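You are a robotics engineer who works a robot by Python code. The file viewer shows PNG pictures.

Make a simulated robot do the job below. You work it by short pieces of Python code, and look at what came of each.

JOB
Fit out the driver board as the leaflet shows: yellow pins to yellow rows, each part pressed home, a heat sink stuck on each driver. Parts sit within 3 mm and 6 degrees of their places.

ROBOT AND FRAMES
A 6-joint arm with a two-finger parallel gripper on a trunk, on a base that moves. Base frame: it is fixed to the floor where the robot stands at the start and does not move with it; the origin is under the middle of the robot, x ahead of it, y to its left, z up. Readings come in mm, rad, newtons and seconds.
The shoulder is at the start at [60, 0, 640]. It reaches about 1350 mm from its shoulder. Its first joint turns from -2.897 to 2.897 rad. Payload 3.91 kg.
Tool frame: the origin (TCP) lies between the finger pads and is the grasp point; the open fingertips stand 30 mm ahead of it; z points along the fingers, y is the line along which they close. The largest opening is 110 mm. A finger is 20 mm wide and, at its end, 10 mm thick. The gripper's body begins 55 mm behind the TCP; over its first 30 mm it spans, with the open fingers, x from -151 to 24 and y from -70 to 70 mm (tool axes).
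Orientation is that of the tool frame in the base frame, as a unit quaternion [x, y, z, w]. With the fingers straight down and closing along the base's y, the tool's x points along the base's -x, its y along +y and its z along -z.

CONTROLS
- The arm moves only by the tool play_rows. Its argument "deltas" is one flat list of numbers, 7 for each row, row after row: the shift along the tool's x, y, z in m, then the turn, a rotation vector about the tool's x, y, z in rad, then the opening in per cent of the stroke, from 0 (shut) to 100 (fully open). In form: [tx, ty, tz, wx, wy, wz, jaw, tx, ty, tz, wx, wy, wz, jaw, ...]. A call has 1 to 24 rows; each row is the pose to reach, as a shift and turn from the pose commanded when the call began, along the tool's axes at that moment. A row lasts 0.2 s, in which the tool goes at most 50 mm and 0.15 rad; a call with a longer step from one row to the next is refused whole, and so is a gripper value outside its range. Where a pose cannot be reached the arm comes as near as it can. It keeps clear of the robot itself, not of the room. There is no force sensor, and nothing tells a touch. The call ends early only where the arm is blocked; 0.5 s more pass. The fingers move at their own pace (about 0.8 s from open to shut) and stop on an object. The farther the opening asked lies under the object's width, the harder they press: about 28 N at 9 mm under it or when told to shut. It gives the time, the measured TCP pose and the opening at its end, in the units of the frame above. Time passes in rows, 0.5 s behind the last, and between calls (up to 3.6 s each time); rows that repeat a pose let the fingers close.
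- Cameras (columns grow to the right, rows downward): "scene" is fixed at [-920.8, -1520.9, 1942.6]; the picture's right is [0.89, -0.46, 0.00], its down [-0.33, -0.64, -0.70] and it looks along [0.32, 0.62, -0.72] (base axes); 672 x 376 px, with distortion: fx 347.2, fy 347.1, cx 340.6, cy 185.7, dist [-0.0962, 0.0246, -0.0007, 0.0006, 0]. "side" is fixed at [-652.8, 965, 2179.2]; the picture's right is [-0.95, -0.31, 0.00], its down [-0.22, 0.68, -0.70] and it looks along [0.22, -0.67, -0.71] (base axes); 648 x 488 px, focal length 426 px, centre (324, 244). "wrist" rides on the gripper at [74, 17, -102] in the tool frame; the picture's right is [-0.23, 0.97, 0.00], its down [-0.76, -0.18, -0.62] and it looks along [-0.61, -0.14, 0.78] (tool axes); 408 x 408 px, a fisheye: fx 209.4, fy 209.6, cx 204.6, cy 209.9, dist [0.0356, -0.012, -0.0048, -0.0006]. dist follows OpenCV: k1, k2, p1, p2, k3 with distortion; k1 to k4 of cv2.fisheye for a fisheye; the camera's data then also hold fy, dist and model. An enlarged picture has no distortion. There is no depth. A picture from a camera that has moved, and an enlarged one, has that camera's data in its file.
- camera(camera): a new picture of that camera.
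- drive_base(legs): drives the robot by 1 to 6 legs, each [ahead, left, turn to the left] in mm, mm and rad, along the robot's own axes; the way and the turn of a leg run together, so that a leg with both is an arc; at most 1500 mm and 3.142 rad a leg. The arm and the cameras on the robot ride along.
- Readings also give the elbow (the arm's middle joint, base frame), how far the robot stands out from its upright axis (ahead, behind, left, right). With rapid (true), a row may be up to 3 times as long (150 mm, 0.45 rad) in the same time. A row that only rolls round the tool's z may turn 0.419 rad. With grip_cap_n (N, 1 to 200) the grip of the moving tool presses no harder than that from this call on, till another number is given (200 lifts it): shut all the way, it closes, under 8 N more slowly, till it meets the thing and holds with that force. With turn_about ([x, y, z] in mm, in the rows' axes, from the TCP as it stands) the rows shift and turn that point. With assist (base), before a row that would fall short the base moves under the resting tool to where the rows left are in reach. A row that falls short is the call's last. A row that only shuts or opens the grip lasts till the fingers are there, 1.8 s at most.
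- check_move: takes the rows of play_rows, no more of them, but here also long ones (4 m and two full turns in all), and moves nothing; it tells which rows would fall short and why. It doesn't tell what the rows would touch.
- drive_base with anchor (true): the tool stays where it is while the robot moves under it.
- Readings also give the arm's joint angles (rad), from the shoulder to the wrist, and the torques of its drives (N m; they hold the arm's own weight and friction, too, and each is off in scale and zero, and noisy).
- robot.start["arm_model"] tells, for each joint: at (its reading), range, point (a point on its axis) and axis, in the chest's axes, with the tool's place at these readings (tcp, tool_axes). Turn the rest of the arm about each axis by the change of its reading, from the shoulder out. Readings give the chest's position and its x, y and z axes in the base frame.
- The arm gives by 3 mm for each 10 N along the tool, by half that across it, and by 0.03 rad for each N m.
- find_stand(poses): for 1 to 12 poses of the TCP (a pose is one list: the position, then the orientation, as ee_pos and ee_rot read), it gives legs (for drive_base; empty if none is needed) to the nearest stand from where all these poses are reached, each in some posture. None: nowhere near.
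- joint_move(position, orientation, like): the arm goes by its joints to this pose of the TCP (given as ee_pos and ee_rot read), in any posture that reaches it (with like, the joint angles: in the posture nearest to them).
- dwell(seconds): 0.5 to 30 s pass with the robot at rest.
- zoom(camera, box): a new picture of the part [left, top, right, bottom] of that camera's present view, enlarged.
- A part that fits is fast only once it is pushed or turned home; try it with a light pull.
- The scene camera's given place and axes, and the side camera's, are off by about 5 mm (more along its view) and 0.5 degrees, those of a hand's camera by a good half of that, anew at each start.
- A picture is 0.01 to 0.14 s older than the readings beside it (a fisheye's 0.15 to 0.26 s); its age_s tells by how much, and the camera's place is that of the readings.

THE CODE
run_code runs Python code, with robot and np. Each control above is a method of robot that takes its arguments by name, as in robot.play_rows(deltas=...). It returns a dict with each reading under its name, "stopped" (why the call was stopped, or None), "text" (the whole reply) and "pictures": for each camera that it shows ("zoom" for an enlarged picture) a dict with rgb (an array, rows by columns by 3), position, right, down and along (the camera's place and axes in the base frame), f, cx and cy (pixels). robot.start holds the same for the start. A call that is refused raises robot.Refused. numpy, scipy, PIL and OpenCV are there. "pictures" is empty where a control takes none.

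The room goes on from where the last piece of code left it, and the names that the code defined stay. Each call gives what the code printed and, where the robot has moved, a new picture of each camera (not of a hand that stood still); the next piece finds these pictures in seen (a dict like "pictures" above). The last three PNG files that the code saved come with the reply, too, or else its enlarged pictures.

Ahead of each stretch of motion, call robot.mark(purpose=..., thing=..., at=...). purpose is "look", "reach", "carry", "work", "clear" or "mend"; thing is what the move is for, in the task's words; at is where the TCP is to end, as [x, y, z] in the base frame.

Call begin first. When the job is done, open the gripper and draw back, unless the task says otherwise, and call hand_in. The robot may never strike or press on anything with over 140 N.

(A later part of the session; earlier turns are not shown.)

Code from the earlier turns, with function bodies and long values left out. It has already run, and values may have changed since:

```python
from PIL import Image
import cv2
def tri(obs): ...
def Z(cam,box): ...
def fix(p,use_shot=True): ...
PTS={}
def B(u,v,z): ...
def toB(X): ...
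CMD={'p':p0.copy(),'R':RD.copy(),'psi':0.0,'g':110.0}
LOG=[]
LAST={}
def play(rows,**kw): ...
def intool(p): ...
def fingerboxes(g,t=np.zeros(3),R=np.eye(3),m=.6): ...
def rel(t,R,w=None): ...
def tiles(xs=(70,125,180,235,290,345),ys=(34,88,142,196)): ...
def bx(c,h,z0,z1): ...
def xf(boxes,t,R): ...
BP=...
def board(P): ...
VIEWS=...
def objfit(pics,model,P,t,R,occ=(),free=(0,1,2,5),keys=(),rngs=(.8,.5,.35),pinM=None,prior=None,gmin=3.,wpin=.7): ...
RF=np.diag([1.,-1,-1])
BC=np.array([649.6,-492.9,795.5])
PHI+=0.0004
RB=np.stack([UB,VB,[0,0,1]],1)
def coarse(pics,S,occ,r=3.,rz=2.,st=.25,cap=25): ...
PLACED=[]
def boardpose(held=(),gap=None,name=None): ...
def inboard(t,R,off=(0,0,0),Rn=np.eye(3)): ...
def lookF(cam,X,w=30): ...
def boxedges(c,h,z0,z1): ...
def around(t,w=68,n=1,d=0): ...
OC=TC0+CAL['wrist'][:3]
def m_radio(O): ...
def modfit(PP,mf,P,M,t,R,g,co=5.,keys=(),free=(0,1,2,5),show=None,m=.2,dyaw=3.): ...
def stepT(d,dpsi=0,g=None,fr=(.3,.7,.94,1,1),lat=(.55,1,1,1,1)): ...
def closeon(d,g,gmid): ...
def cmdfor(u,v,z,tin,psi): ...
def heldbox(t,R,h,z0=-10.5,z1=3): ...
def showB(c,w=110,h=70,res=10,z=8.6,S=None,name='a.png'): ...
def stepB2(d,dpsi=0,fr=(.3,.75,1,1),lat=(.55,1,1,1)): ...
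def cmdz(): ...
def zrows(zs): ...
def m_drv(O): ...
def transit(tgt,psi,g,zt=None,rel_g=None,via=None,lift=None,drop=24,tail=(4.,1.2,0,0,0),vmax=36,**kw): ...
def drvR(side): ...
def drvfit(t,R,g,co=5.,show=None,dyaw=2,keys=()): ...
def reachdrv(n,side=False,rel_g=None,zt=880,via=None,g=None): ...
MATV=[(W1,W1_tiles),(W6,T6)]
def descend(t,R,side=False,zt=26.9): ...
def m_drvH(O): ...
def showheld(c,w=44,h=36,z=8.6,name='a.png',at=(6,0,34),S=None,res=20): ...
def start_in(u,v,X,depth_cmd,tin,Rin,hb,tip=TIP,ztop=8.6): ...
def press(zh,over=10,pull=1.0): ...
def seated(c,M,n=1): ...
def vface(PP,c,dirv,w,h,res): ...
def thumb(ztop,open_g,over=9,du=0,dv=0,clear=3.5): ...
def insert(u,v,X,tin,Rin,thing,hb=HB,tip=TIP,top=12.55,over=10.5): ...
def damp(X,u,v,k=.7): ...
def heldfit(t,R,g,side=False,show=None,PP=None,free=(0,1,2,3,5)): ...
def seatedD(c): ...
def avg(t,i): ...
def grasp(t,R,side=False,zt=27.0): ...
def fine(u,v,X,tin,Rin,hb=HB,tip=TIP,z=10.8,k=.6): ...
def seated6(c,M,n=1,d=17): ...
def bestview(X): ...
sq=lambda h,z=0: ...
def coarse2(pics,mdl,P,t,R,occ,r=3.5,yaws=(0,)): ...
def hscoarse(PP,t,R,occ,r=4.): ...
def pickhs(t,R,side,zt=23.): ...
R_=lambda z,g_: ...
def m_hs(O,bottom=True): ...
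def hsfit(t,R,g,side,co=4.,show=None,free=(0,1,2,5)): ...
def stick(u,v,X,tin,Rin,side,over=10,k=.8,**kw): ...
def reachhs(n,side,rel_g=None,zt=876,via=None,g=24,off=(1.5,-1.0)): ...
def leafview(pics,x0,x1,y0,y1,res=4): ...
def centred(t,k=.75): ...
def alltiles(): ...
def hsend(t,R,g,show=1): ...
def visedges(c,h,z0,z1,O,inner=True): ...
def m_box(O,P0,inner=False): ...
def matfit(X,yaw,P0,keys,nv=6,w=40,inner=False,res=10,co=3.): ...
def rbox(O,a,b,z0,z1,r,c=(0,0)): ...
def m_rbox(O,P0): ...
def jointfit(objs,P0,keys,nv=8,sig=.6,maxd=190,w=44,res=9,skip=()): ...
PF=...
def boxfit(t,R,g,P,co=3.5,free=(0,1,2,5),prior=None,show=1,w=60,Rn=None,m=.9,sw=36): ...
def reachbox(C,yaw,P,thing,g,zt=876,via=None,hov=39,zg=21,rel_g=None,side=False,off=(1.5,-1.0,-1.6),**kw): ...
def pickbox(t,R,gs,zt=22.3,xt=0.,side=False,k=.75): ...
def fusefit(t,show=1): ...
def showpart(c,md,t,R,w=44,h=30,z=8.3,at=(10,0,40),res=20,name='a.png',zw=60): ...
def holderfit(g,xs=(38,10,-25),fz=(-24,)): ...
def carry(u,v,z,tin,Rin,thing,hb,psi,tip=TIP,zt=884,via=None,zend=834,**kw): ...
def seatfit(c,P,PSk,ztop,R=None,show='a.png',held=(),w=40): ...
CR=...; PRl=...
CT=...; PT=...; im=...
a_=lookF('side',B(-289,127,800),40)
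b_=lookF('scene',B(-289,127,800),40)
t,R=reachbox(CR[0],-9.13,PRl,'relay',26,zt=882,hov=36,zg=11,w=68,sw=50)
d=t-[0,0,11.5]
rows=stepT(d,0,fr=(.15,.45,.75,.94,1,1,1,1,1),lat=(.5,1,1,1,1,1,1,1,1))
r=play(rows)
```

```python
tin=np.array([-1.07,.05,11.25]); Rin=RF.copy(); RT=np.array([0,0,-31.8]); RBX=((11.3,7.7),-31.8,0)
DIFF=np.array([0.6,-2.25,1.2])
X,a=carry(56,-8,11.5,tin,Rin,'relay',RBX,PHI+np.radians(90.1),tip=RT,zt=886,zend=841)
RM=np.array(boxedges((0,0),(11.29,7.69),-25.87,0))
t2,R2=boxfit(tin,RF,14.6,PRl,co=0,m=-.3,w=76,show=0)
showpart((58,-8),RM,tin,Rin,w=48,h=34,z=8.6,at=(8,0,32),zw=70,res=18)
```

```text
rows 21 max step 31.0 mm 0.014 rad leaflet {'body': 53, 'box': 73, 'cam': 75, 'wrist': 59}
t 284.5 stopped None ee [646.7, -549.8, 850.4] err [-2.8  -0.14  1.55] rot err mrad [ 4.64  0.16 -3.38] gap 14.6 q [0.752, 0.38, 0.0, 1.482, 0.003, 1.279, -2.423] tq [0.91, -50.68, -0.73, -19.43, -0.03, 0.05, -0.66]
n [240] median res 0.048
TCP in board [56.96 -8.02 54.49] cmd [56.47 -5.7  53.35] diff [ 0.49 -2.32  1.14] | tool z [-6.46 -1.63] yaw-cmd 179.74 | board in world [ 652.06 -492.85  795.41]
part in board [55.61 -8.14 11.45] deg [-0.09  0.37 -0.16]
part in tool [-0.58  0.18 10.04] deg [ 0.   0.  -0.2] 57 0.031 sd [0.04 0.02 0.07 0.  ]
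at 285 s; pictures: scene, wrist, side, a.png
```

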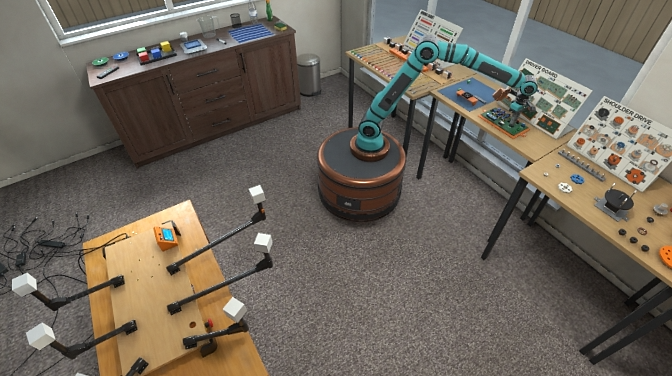

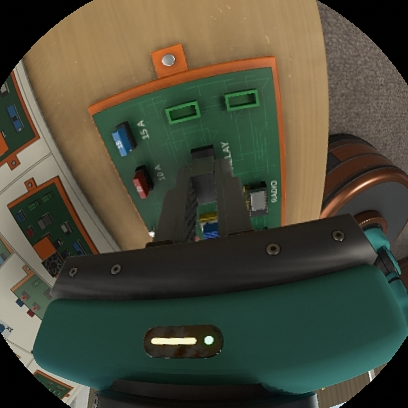

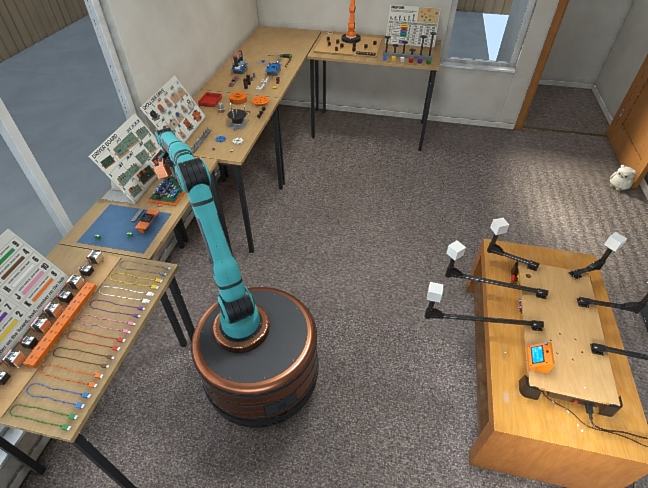

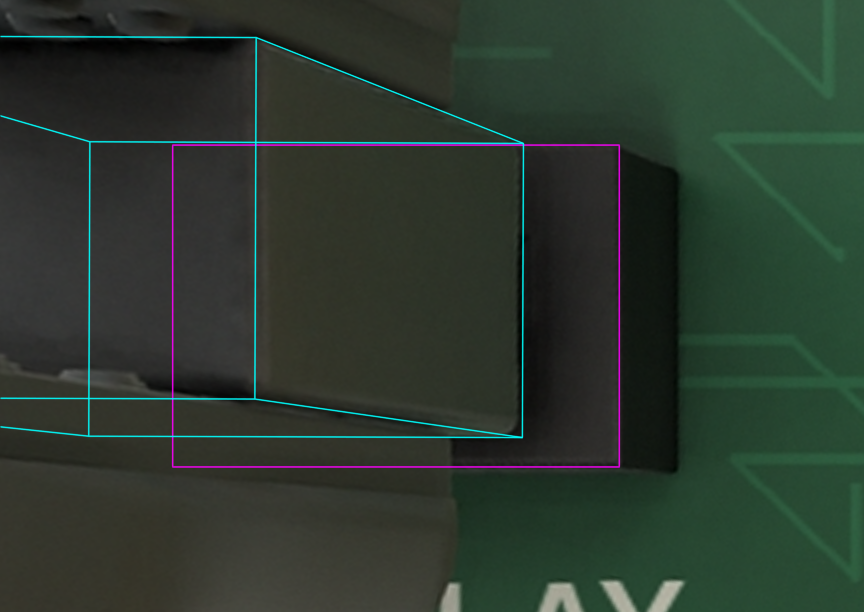

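```python
V=VIEWS['now']; ims=[]
for c in((54,46),(94,46)):
    tp=V['t']+V['R']@np.r_[c,20.8]; PP=around(tp+[0,0,8],56); md=m_rbox(V['R'].T@(OC-tp),PF)
    t_,R_,i=objfit(PP,md,PF,tp,V['R'],[],free=(0,1,2,3,4,5),rngs=(.9,.5,.35)); inboard(t_,R_)
    ims.append(vface(PP,(c[0],c[1]-2.5,12),np.array([1.,0,0]),36,26,16))
Image.fromarray(np.hstack(ims)).save('b.png')
tin=np.array([-.87,.08,10.8]); X=np.array([55.8,-8.15,11.9])
ok=insert(56,-8,np.r_[damp(X,56,-8,.7)],tin,Rin,'relay',hb=RBX,tip=RT,top=34.4,over=10.5)
t2,R2=boxfit(tin,RF,14.6,PRl,co=0,m=-.3,w=76,show=0); inboard(t2,R2)
showpart((58,-8),RM,tin,Rin,w=48,h=34,z=8.6,at=(8,0,30),zw=70,res=18)
```

```text
part in board [54.44 46.14 21.1 ] deg [-0.84 -0.59 -0.54]
part in board [93.83 46.24 20.51] deg [-0.43 -0.26 -0.34]
t 286.2 stopped None ee [647.0, -551.4, 843.8] err [-2.62 -1.61  5.75] rot err mrad [ 7.19  1.29 -3.18] gap 14.6 q [0.754, 0.387, 0.0, 1.484, 0.005, 1.274, -2.423] tq [1.3, -39.57, 0.28, -14.13, -0.04, -0.83, -0.54]
n [242] median res 0.046
TCP in board [57.57 -7.98 49.05] cmd [56.61 -5.59 42.55] diff [ 0.96 -2.39  6.5 ] | tool z [-9.78 -3.16] yaw-cmd 179.74 | board in world [ 649.75 -492.2   796.21]
part in board [56.28 -8.2   6.46] deg [-0.18  0.56 -0.16]
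t 288.4 stopped None ee [647.6, -549.6, 840.5] err [-2.02  0.19 -0.9 ] rot err mrad [ 3.45  0.25 -5.53] gap 14.6 q [0.754, 0.386, 0.0, 1.492, 0.003, 1.265, -2.423] tq [-0.17, -55.47, -0.65, -21.81, 0.06, -0.32, -0.36]
n [222] median res 0.044
TCP in board [57.37 -7.95 45.29] cmd [56.61 -5.59 45.9 ] diff [ 0.76 -2.36 -0.61] | tool z [-6.07 -2.94] yaw-cmd 179.73 | board in world [ 650.25 -493.02  795.19]
part in board [56.43 -8.06 34.5 ] deg [-0.17  0.35 -0.17]
part in tool [-0.71  0.11 10.34] deg [ 0.    0.   -0.17] 60 0.022 sd [0.04 0.02 0.07 0.  ]
part in board [56.59 -8.09 34.96] deg [-0.17  0.35 -0.  ]
at 288 s; pictures: scene, wrist, side, b.png, a.png
```

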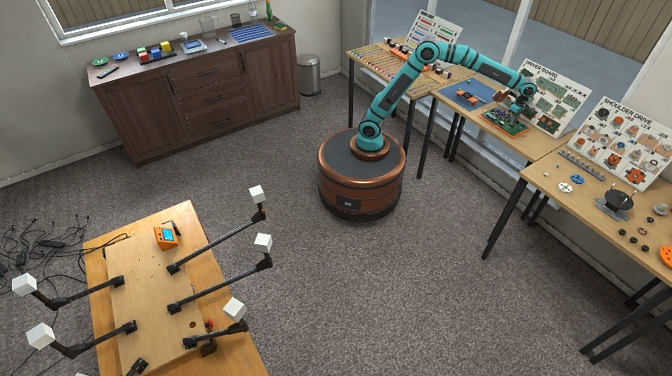

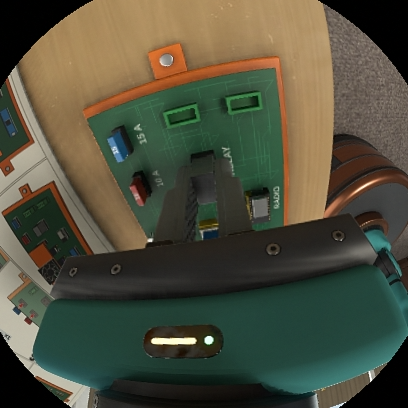

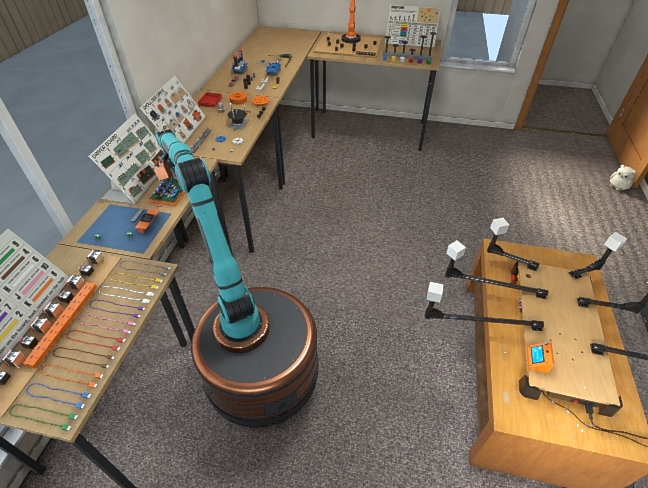

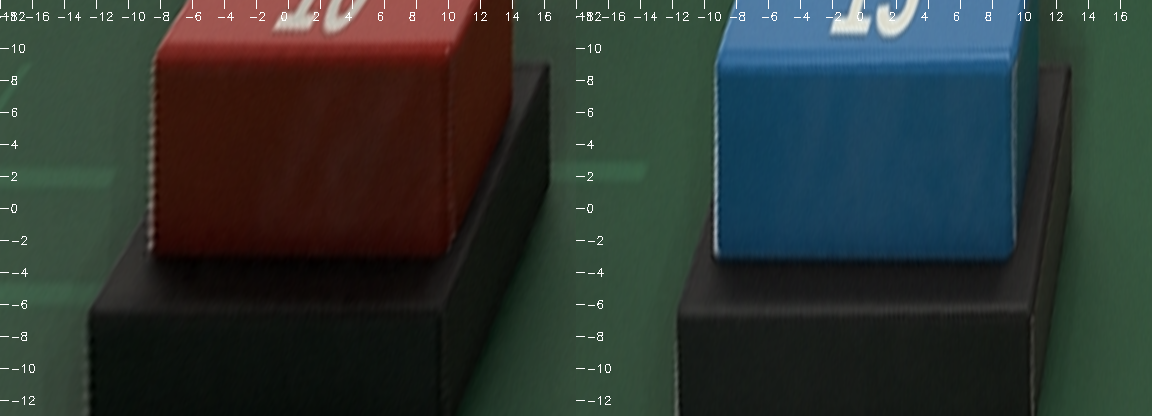

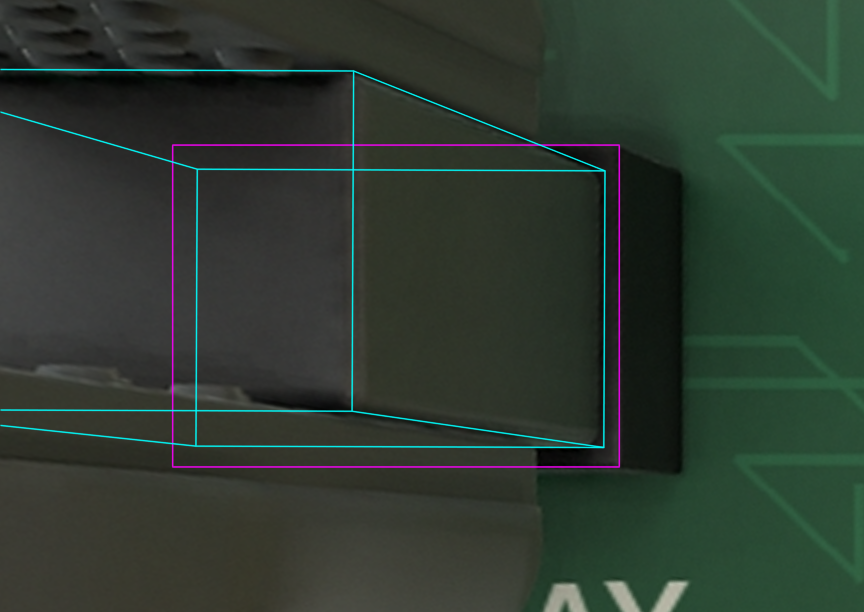

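```python
PLACED.append(bx((56,-8),(11.5,7.9),8.6,34.6))
ims=[lookF('side',CT[0]-[0,0,8],24)['rgb'],lookF('side',CT[1]-[0,0,8],24)['rgb']]
L1=lookF('scene',PTS['L_br']+(PTS['L_tl']-PTS['L_bl'])*.45+(PTS['L_bl']-PTS['L_br'])*.13,30)['rgb']; L2=lookF('scene',CT[1]-[0,0,8],24)['rgb']
Image.fromarray(np.vstack([np.hstack(ims),np.hstack([L1[:,12:660],L2[:,12:660]])])).save('a.png')
a_=lookF('side',B(-640,170,850),160); b_=lookF('scene',B(-640,170,850),130)
Image.fromarray(a_['rgb']).save('b.png'); Image.fromarray(b_['rgb']).save('c.png')
```

```text
Traceback (most recent call last):
  File "code143", line 5, in <module>
    a_=lookF('side',B(-640,170,850),160); b_=lookF('scene',B(-640,170,850),130)
  File "code29", line 4, in lookF
    return Z(cam,[uv[0]-w/2,uv[1]-h/2,uv[0]+w/2,uv[1]+h/2])
  File "code3", line 36, in Z
    r=robot.zoom(camera=cam,box=[float(x) for x in box]); return r['pictures']['zoom']
Refused: -17.366430174525874 is not a number from 0 to 648
at 288 s; pictures: a.png
```

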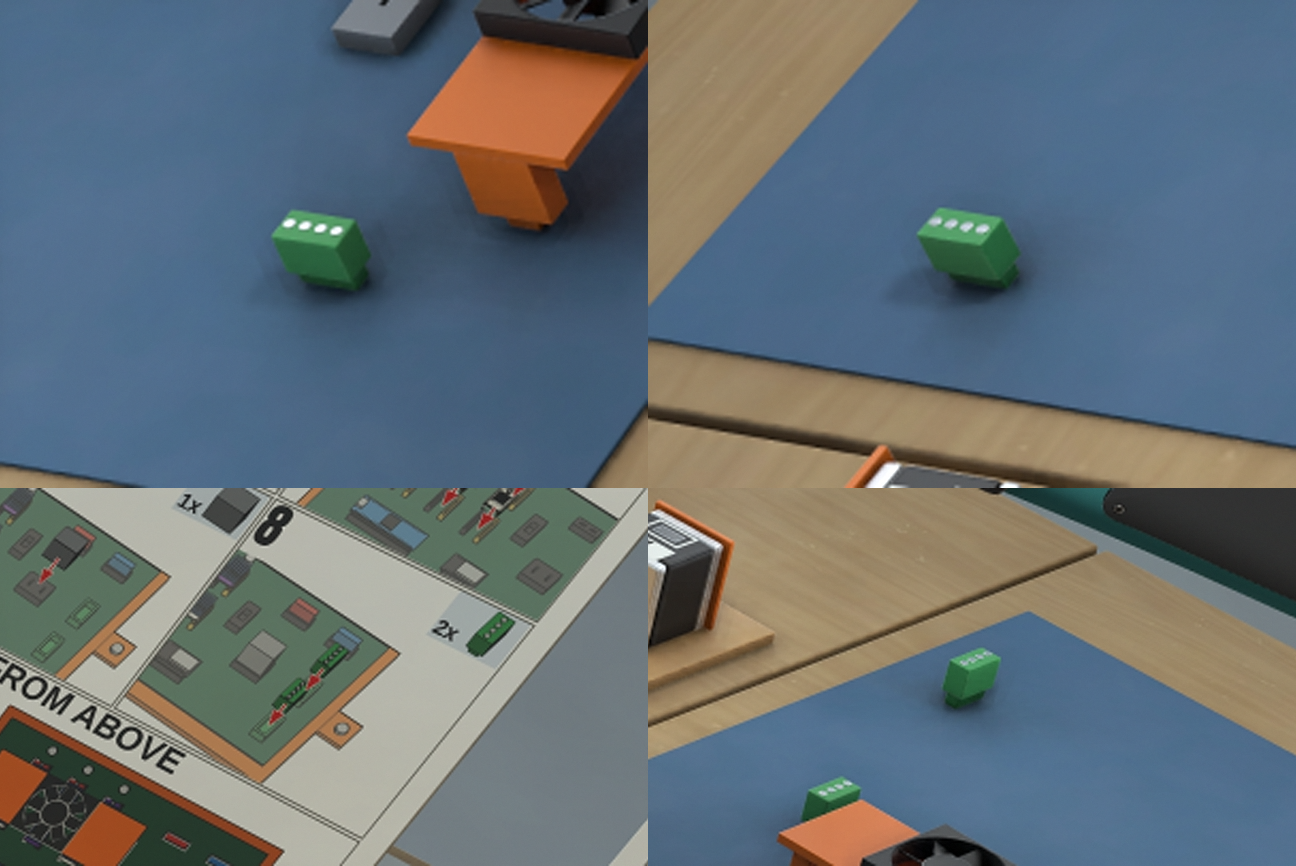

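```python
a_=Z('side',[0,205,140,310]); b_=Z('scene',[395,0,495,56+0])
c_=Z('scene',[405,25,505,81])
Image.fromarray(a_['rgb']).save('a.png'); Image.fromarray(b_['rgb']).save('b.png'); Image.fromarray(c_['rgb']).save('c.png')
```

```text
at 288 s; pictures: a.png, b.png, c.png
```

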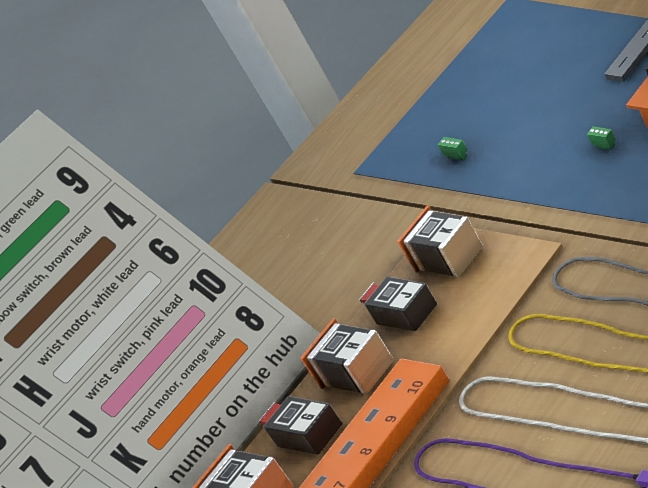

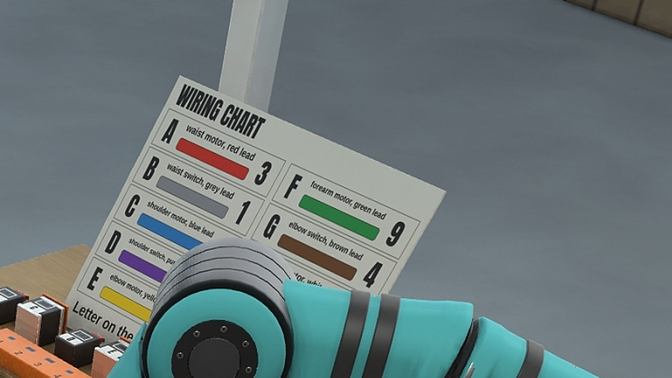

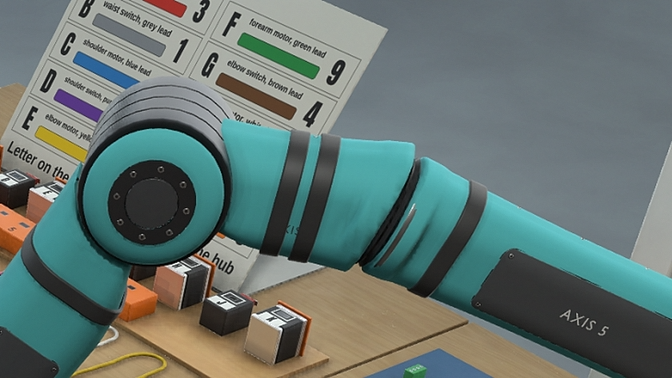

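```python
Xk,e=tri([(fix(a_),38,110),(fix(b_),446,191)]); print('neighbour leaflet top corner',toB(Xk),e)
t,R=reachbox(CT[0],0.05,PT,'terminal block',31,rel_g=24,zt=886,hov=38,zg=19,w=60,sw=40)
print(rel(CT[0],RB)[0]); MATV.append((LAST['w'],alltiles()))
```

```text
neighbour leaflet top corner [-666.71  294.27 1044.67] [0.62, 0.62]
rows 22 max step 33.0 mm 0.000 rad leaflet {'body': 122, 'box': 132, 'cam': 156, 'wrist': 155}
t 293.4 stopped None ee [641.1, -115.9, 842.5] err [-1.55 -0.3   3.36] rot err mrad [ 3.32 -2.36 -0.04] gap 30.5 q [0.197, 0.042, 0.0, 1.948, 0.005, 1.15, -1.871] tq [1.0, -30.42, -1.4, -17.64, -0.17, -0.13, -0.61]
part in tool [-1.13  0.68 38.69] deg [0.   0.   0.15] 78 0.025 sd [0.06 0.02 0.12 0.  ]
[-0.3   0.74 37.18]
at 293 s; pictures: scene, wrist, side, a.png
```

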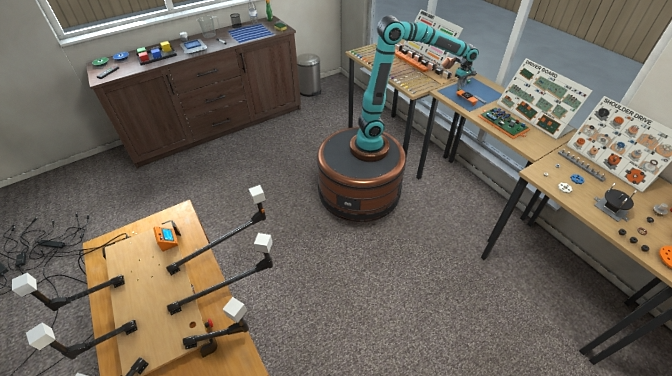

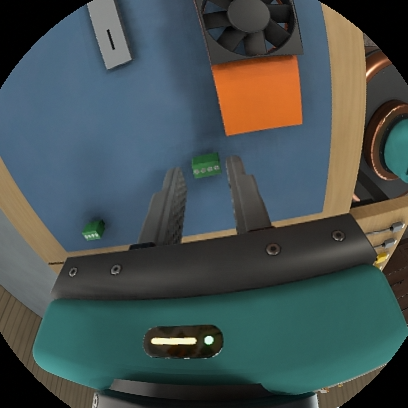

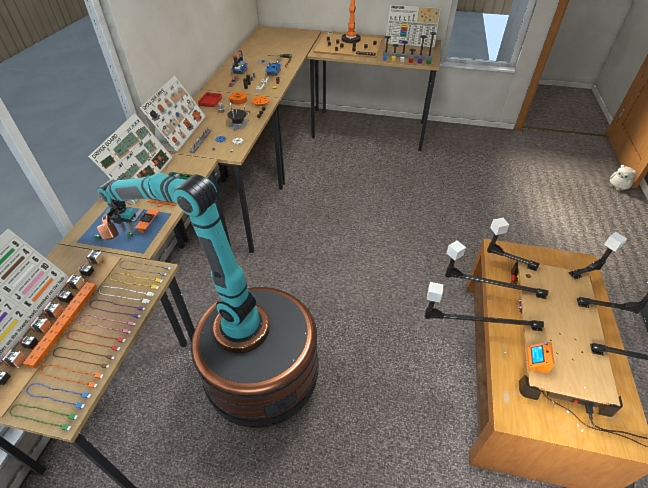

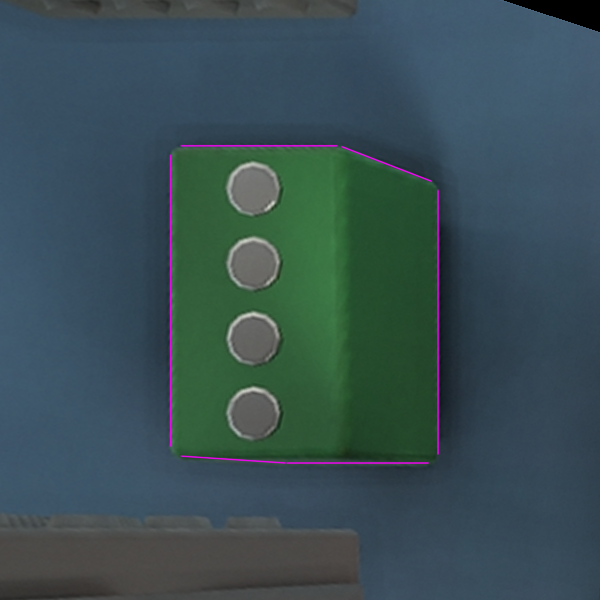

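```python
r=pickbox(np.array([-.9,.72,38.2]),R,[25.5,22,18.5,8],zt=19.5,xt=0)
tin,Rin=boxfit([0,0,19],RF,r['finger_gap'],PT,co=2.,m=-.3,w=66,sw=40); print(rel(CT[0],RB)[0])
```

```text
t 295.8 stopped None ee [640.9, -112.0, 823.1] err [-1.14  2.99  2.66] rot err mrad [ 2.8  -2.37  2.05] gap 19.8 q [0.194, 0.052, 0.0, 1.974, 0.003, 1.114, -1.869] tq [0.61, -29.71, -0.05, -17.18, -0.08, 0.02, -0.58]
part in tool [ 0.7   0.2  18.53] deg [ 0.    0.   -0.14] 58 0.019 sd [0.07 0.03 0.13 0.  ]
[ 1.14  0.38 18.03]
at 296 s; pictures: scene, wrist, side, a.png
```

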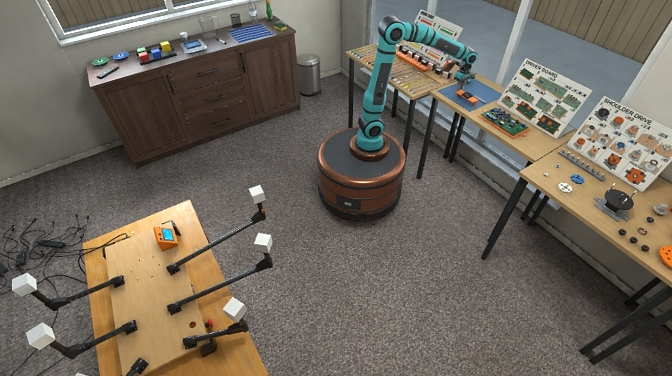

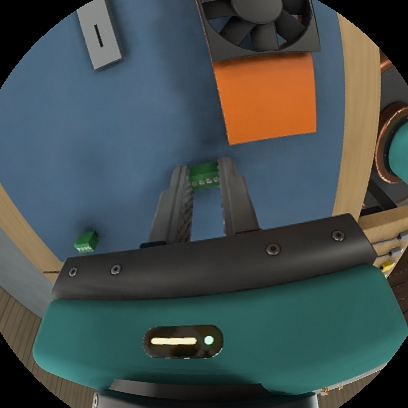

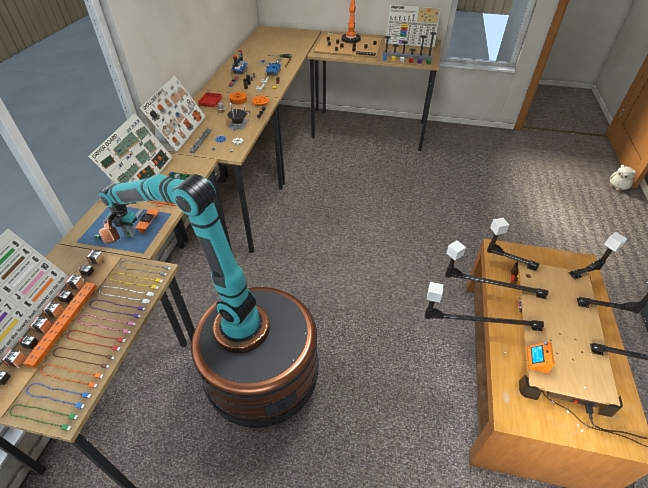

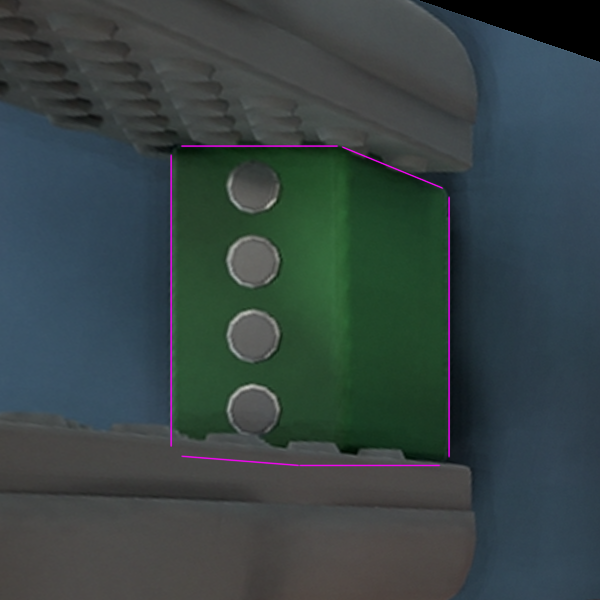

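```python
tin=np.array([.78,.1,18.35]); Rin=RF.copy(); TT=np.array([0,0,-21.3]); TB=((5.9,10.4),-21.3,1)
DIFF=np.array([0.6,-2.25,1.2]); ps=PHI+np.radians(90.1)
rows=transit(cmdfor(100,-44,11.5,tin+Rin@TT,ps),ps,8,zt=890,lift=30); print(np.round([toB(x[:3]) for x in rows],1))
```

```text
[[-376.8   29.8  827.2]
 [-376.8   29.8  845.7]
 [-372.4   29.1  872.5]
 [-346.8   25.3  889.4]
 [-314.1   20.3  890. ]
 [-281.4   15.4  890. ]
 [-248.7   10.5  890. ]
 [-216.     5.6  890. ]
 [-183.3    0.7  890. ]
 [-150.6   -4.2  890. ]
 [-118.    -9.1  890. ]
 [ -85.3  -14.   890. ]
 [ -52.6  -18.9  890. ]
 [ -19.9  -23.8  890. ]
 [  12.8  -28.8  890. ]
 [  45.5  -33.7  890. ]
 [  77.3  -38.4  889.4]
 [  96.9  -41.4  873.4]
 [  98.6  -41.7  855.5]
 [  98.6  -41.7  849.4]
 [  98.6  -41.7  846.6]
 [  98.6  -41.7  845.4]
 [  98.6  -41.7  845.4]
 [  98.6  -41.7  845.4]]
at 296 s; pictures: none, as the robot has not moved
```

```python
X,a=carry(100,-44,11.5,tin,Rin,'terminal block',TB,ps,tip=TT,zt=890,zend=837,lift=30)
TM=np.array(boxedges((0,0),(5.88,10.39),-15.27,0)+boxedges((0,0),(3.5,9.),-21.3,-15.27))
t2,R2=boxfit(tin,RF,19.8,PT,co=0,m=-.3,w=66,show=0); inboard(t2,R2,TT)
showpart((100,-44),TM,tin,Rin,w=40,h=36,z=8.3,at=(6,0,36),zw=64,res=20)
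```

```text
rows 24 max step 33.1 mm 0.000 rad leaflet {'body': 131, 'box': 143, 'cam': 150, 'wrist': 155}
t 300.7 stopped None ee [616.4, -594.0, 846.1] err [-1.48  1.15  0.65] rot err mrad [ 5.22 -0.07  0.68] gap 19.8 q [0.819, 0.4, 0.0, 1.461, 0.002, 1.281, -2.492] tq [1.0, -51.99, -0.97, -18.13, -0.05, 0.04, -0.48]
n [119] median res 0.031
TCP in board [ 99.17 -43.58  51.92] cmd [ 98.62 -41.65  49.95] diff [ 0.55 -1.93  1.97] | tool z [-5.71 -5.24] yaw-cmd -179.90 | board in world [ 652.57 -492.89  793.92]
part in board [ 99.72 -43.88  12.27] deg [-0.3   0.33  0.2 ]
part in tool [ 0.92  0.29 18.17] deg [ 0.    0.   -0.09] 56 0.013 sd [0.07 0.03 0.12 0.  ]
part in board [ 99.86 -44.07  12.45] deg [-0.3   0.33  0.29]
at 301 s; pictures: scene, wrist, side, a.png
```

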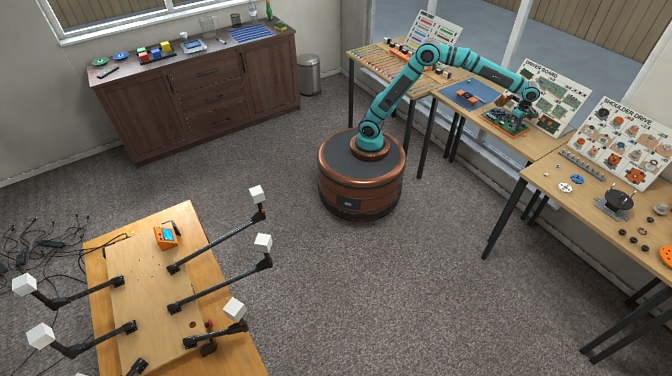

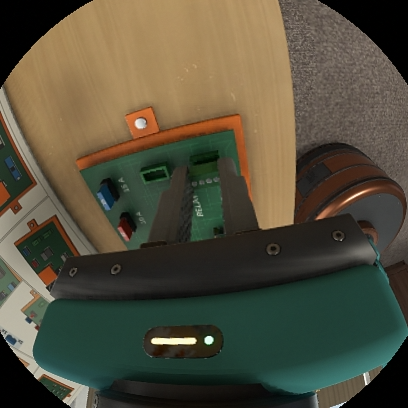

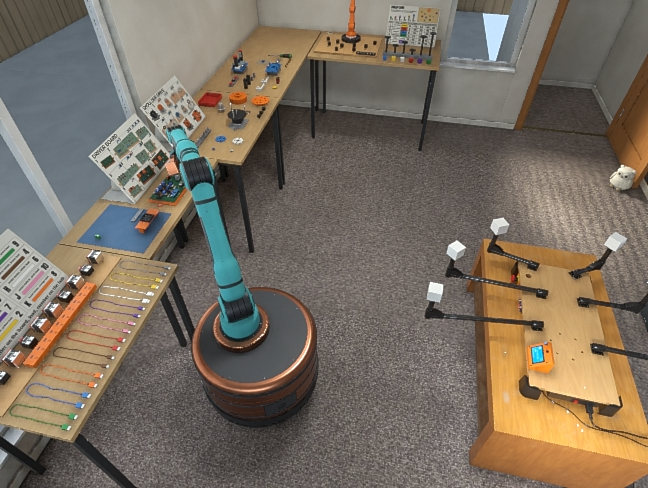

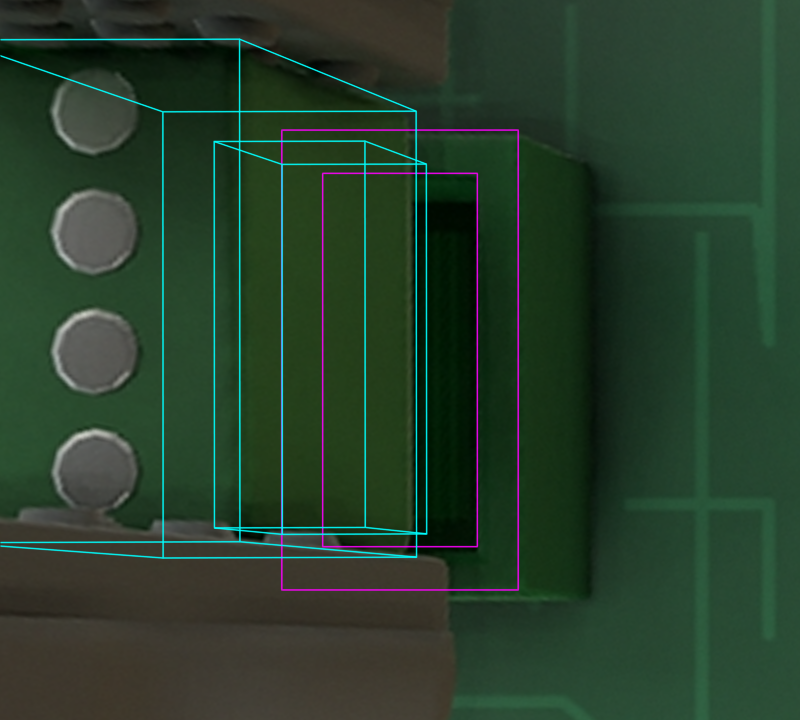

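```python
X=np.array([99.6,-43.75,11.8]); tin=np.array([.82,.12,18.3])
ok=insert(100,-44,np.r_[damp(X,100,-44,.7)],tin,Rin,'terminal block',hb=TB,tip=TT,top=23.5,over=10.5)
t2,R2=boxfit(tin,RF,19.8,PT,co=0,m=-.3,w=66,show=0); inboard(t2,R2)
showpart((100,-44),TM[:12],t2,R2,w=40,h=36,z=8.3,at=(6,0,32),zw=64,res=20)
```

```text
t 302.4 stopped None ee [616.1, -595.3, 841.7] err [-1.64  0.14  6.95] rot err mrad [-6.2  -0.74  1.47] gap 19.8 q [0.819, 0.401, 0.0, 1.47, -0.002, 1.267, -2.491] tq [0.24, -41.75, -1.15, -11.4, 0.5, 0.53, -0.59]
n [101] median res 0.034
TCP in board [100.98 -43.98  48.4 ] cmd [ 98.9  -41.83  39.25] diff [ 2.08 -2.16  9.15] | tool z [ -4.92 -24.91] yaw-cmd -179.40 | board in world [ 652.57 -492.81  791.78]
part in board [101.61 -45.08   8.81] deg [-1.43  0.29  0.69]
NOT ENTERED
part in tool [ 0.71  0.21 18.52] deg [ 0.    0.   -0.04] 57 0.014 sd [0.06 0.03 0.12 0.  ]
part in board [101.6  -44.65  29.89] deg [-1.43  0.29  0.74]
at 302 s; pictures: scene, wrist, side, a.png
```

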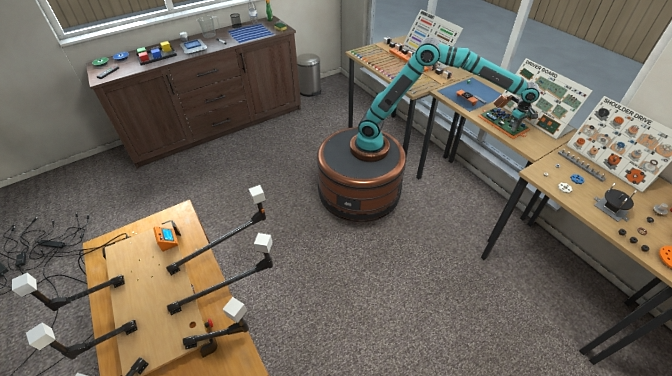

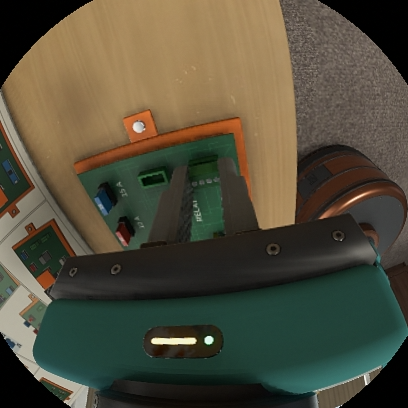

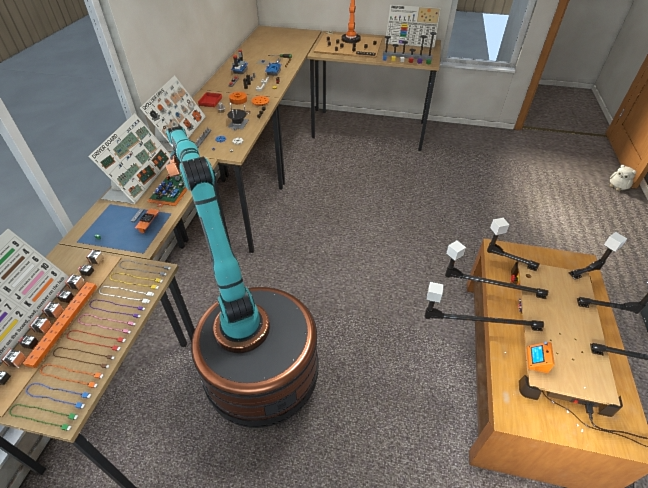

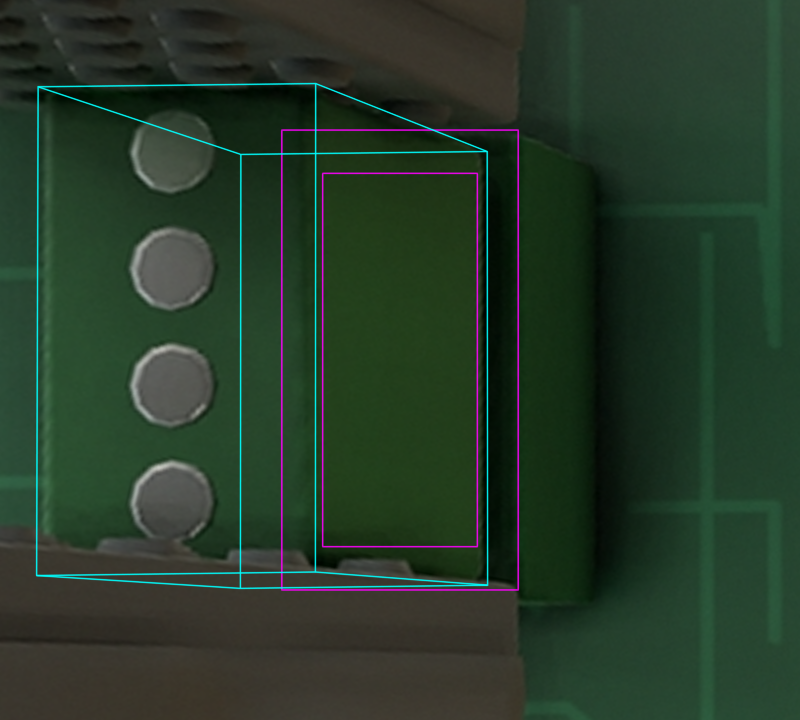

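```python
def boardpose2(held=(),prior=(1.2,1.2,.7,.003,.003,.003),fresh=False):
    if fresh: boardpose(held)
    V=VIEWS['now']; t0,R0=rel(BC+[1.1,.4,-.2],RB); S,Bx,N=board(BP)
    md=lambda P:(S,Bx)
    tc=V['t']+V['R']@np.r_[toB(CMD['p'])[:2],0]; c=np.r_[toB(CMD['p'])[:2],0]; S2=S-c; Bx2=[(b-c,Q,h) for b,Q,h in Bx]
    t0=t0+R0@c; d=tc-OC; tc=OC+d*(t0[2]-OC[2])/d[2]
    t,R,i=objfit(V['pics'],lambda P:(S2,Bx2),{},tc,R0,V['occ'],free=(0,1,2,3,4,5),rngs=(.9,.6,.4),prior=[3,3,prior[2]/2,prior[3]/2,prior[4]/2,prior[5]])
    V['t']=t-R@c; V['R']=R; tb=-R.T@V['t']; cb=toB(CMD['p'])-[0,0,BC[2]]
    print('refit: TCP in board',tb,'diff',tb-cb,'tool z',R.T[:2,2]*1000,'n',i['n'],'med',round(i['med'],3),'arm says',-R0.T@(t0-R0@c)); return V
V=boardpose2(); inboard(tin,Rin,TT)
showB((90,-20),90,110,9,8.3,name='b.png')
showpart((100,-44),TM[:12],tin,Rin,w=40,h=36,z=8.3,at=(6,0,32),zw=64,res=20)
print([(l['ee'][2],round(l['t'][2],1)) for l in LOG[-2:]])
```

```text
refit: TCP in board [101.36 -42.87  48.7 ] diff [ 2.46 -1.04  9.45] tool z [-15.14 -49.6 ] n 131 med 0.042 arm says [100.53 -44.25  44.89]
part in board [101.58 -44.94   9.15] deg [-2.83  0.9   1.15]
[(np.float64(846.1), np.float64(845.6)), (np.float64(841.7), np.float64(840.2))]
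at 302 s; pictures: b.png, a.png
```

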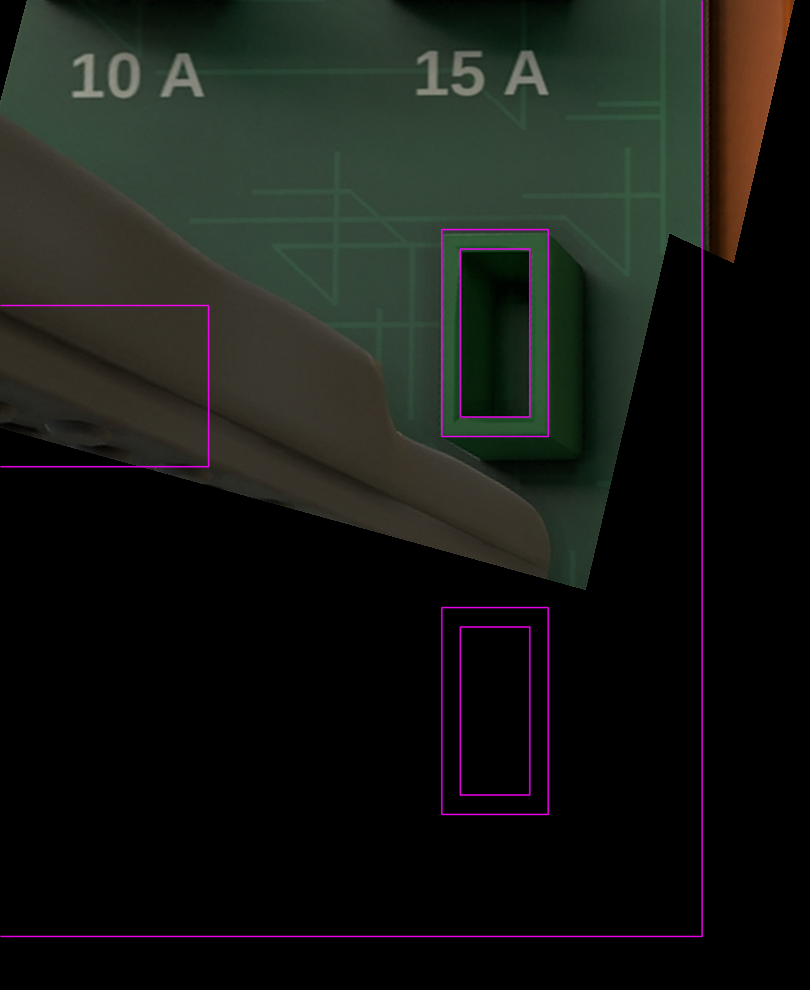

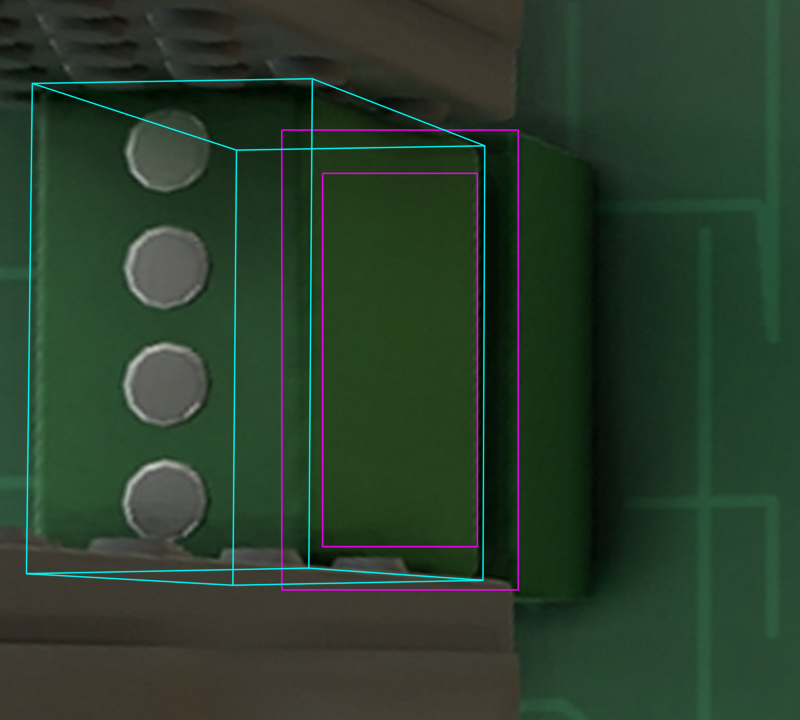

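```python
def boardpose3(held=(),free=(0,1,2,5),extra=True):
    gap=LAST['r']['finger_gap']; pics=[intool(q) for q in tiles(xs=(96,150,204,258),ys=(88,142,196))+tiles(xs=(123,177,231),ys=(115,169,223))]
    t0,R0=rel(BC+[1.1,.4,-.2],RB); S,Bx,N=board(BP); c=np.r_[toB(CMD['p'])[:2],0]; S2=S-c; Bx2=[(b-c,Q,h) for b,Q,h in Bx]
    occ=fingerboxes(gap,m=1.)+list(held)+xf(PLACED,t0,R0); t0=t0+R0@c; m=np.isin(N,['pcb','yD','yR','yP','lab','T','E','G','F','kD','kR'])
    t=t0+coarse(pics,S2[m]@R0.T+t0,occ+xf(Bx2,t0,R0),rz=1.)
    t,R,i=objfit(pics,lambda P:(S2,Bx2),{},t,R0,occ,free=(0,1,5),rngs=(.9,.6))
    t,R,i=objfit(pics,lambda P:(S2,Bx2),{},t,R,occ,free=free,rngs=(.5,.4))
    VIEWS['now']=V=dict(pics=pics,t=t-R@c,R=R,occ=occ); tb=-R.T@V['t']; cb=toB(CMD['p'])-[0,0,BC[2]]
    print('TCP in board',tb,'diff',tb-cb,'tool z',R.T[:2,2]*1000,'n',i['n'],'med',round(i['med'],3),'sd',i['sd'][:3],'arm says',-R0.T@(t0-R0@c)); return V
V=boardpose3(heldbox(tin,Rin,*TB)); inboard(tin,Rin,TT)
showB((85,-10),80,140,8,8.3,name='b.png')
showpart((100,-44),TM[:12],tin,Rin,w=40,h=36,z=8.3,at=(6,0,32),zw=64,res=20)
```

```text
TCP in board [ 99.5  -44.59  46.26] diff [ 0.6  -2.76  7.01] tool z [6.24 0.13] n 161 med 0.048 sd [0.02 0.02 0.04] arm says [100.53 -44.25  44.89]
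part in board [100.56 -44.7    6.67] deg [ 0.01 -0.36  0.03]
at 302 s; pictures: b.png, a.png
```

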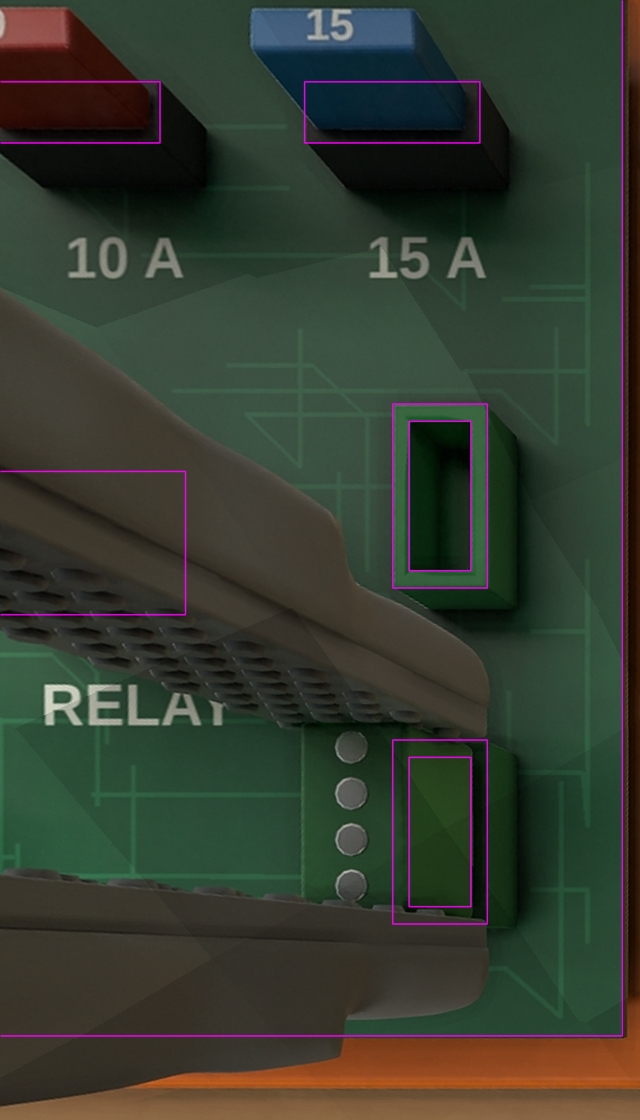

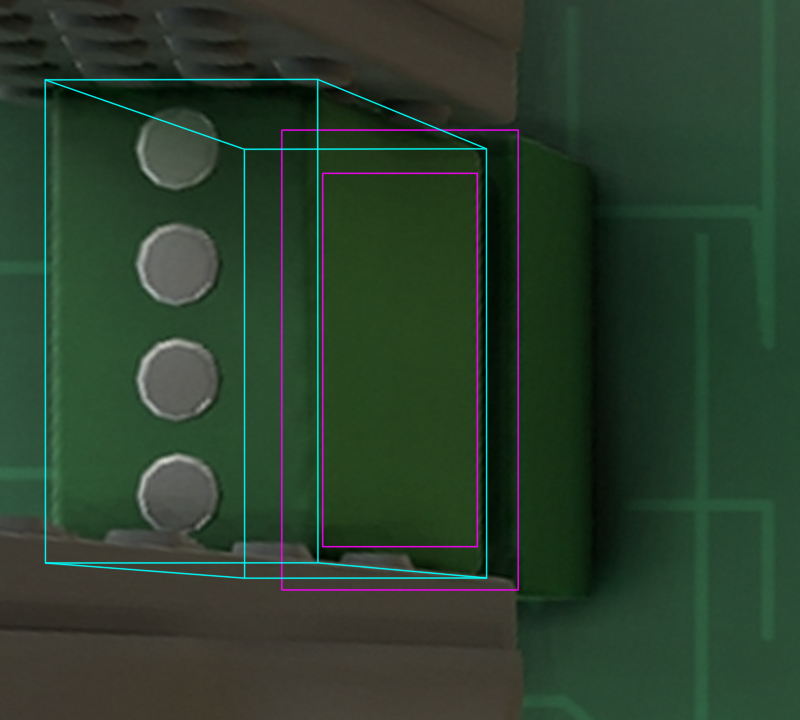

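```python
r=press(23.5+tin[2],over=10.5,pull=.7)
V=boardpose3(heldbox(tin,Rin,*TB)); t2,R2=boxfit(tin,RF,19.8,PT,co=0,m=-.3,w=66,show=0); inboard(t2,R2)
showpart((100,-44),TM[:12],t2,R2,w=40,h=36,z=8.3,at=(6,0,32),zw=64,res=20)
```

```text
t 304.5 stopped None ee [616.4, -596.1, 837.5] err [-1.34 -0.66 -0.5 ] rot err mrad [ 0.23  1.68 -0.38] gap 19.8 q [0.819, 0.403, 0.0, 1.471, -0.002, 1.267, -2.491] tq [-1.05, -52.57, -1.18, -19.33, 0.22, 0.01, -0.46]
TCP in board [ 99.69 -44.14  42.56] diff [ 0.79 -2.32  0.06] tool z [-0.39 -1.65] n 156 med 0.06 sd [0.03 0.03 0.05] arm says [ 99.41 -43.95  42.35]
part in tool [ 0.62  0.2  18.66] deg [ 0.    0.   -0.05] 57 0.014 sd [0.07 0.03 0.12 0.  ]
part in board [100.3  -44.37  23.9 ] deg [-0.09  0.02  0.06]
at 305 s; pictures: scene, wrist, side, a.png
```

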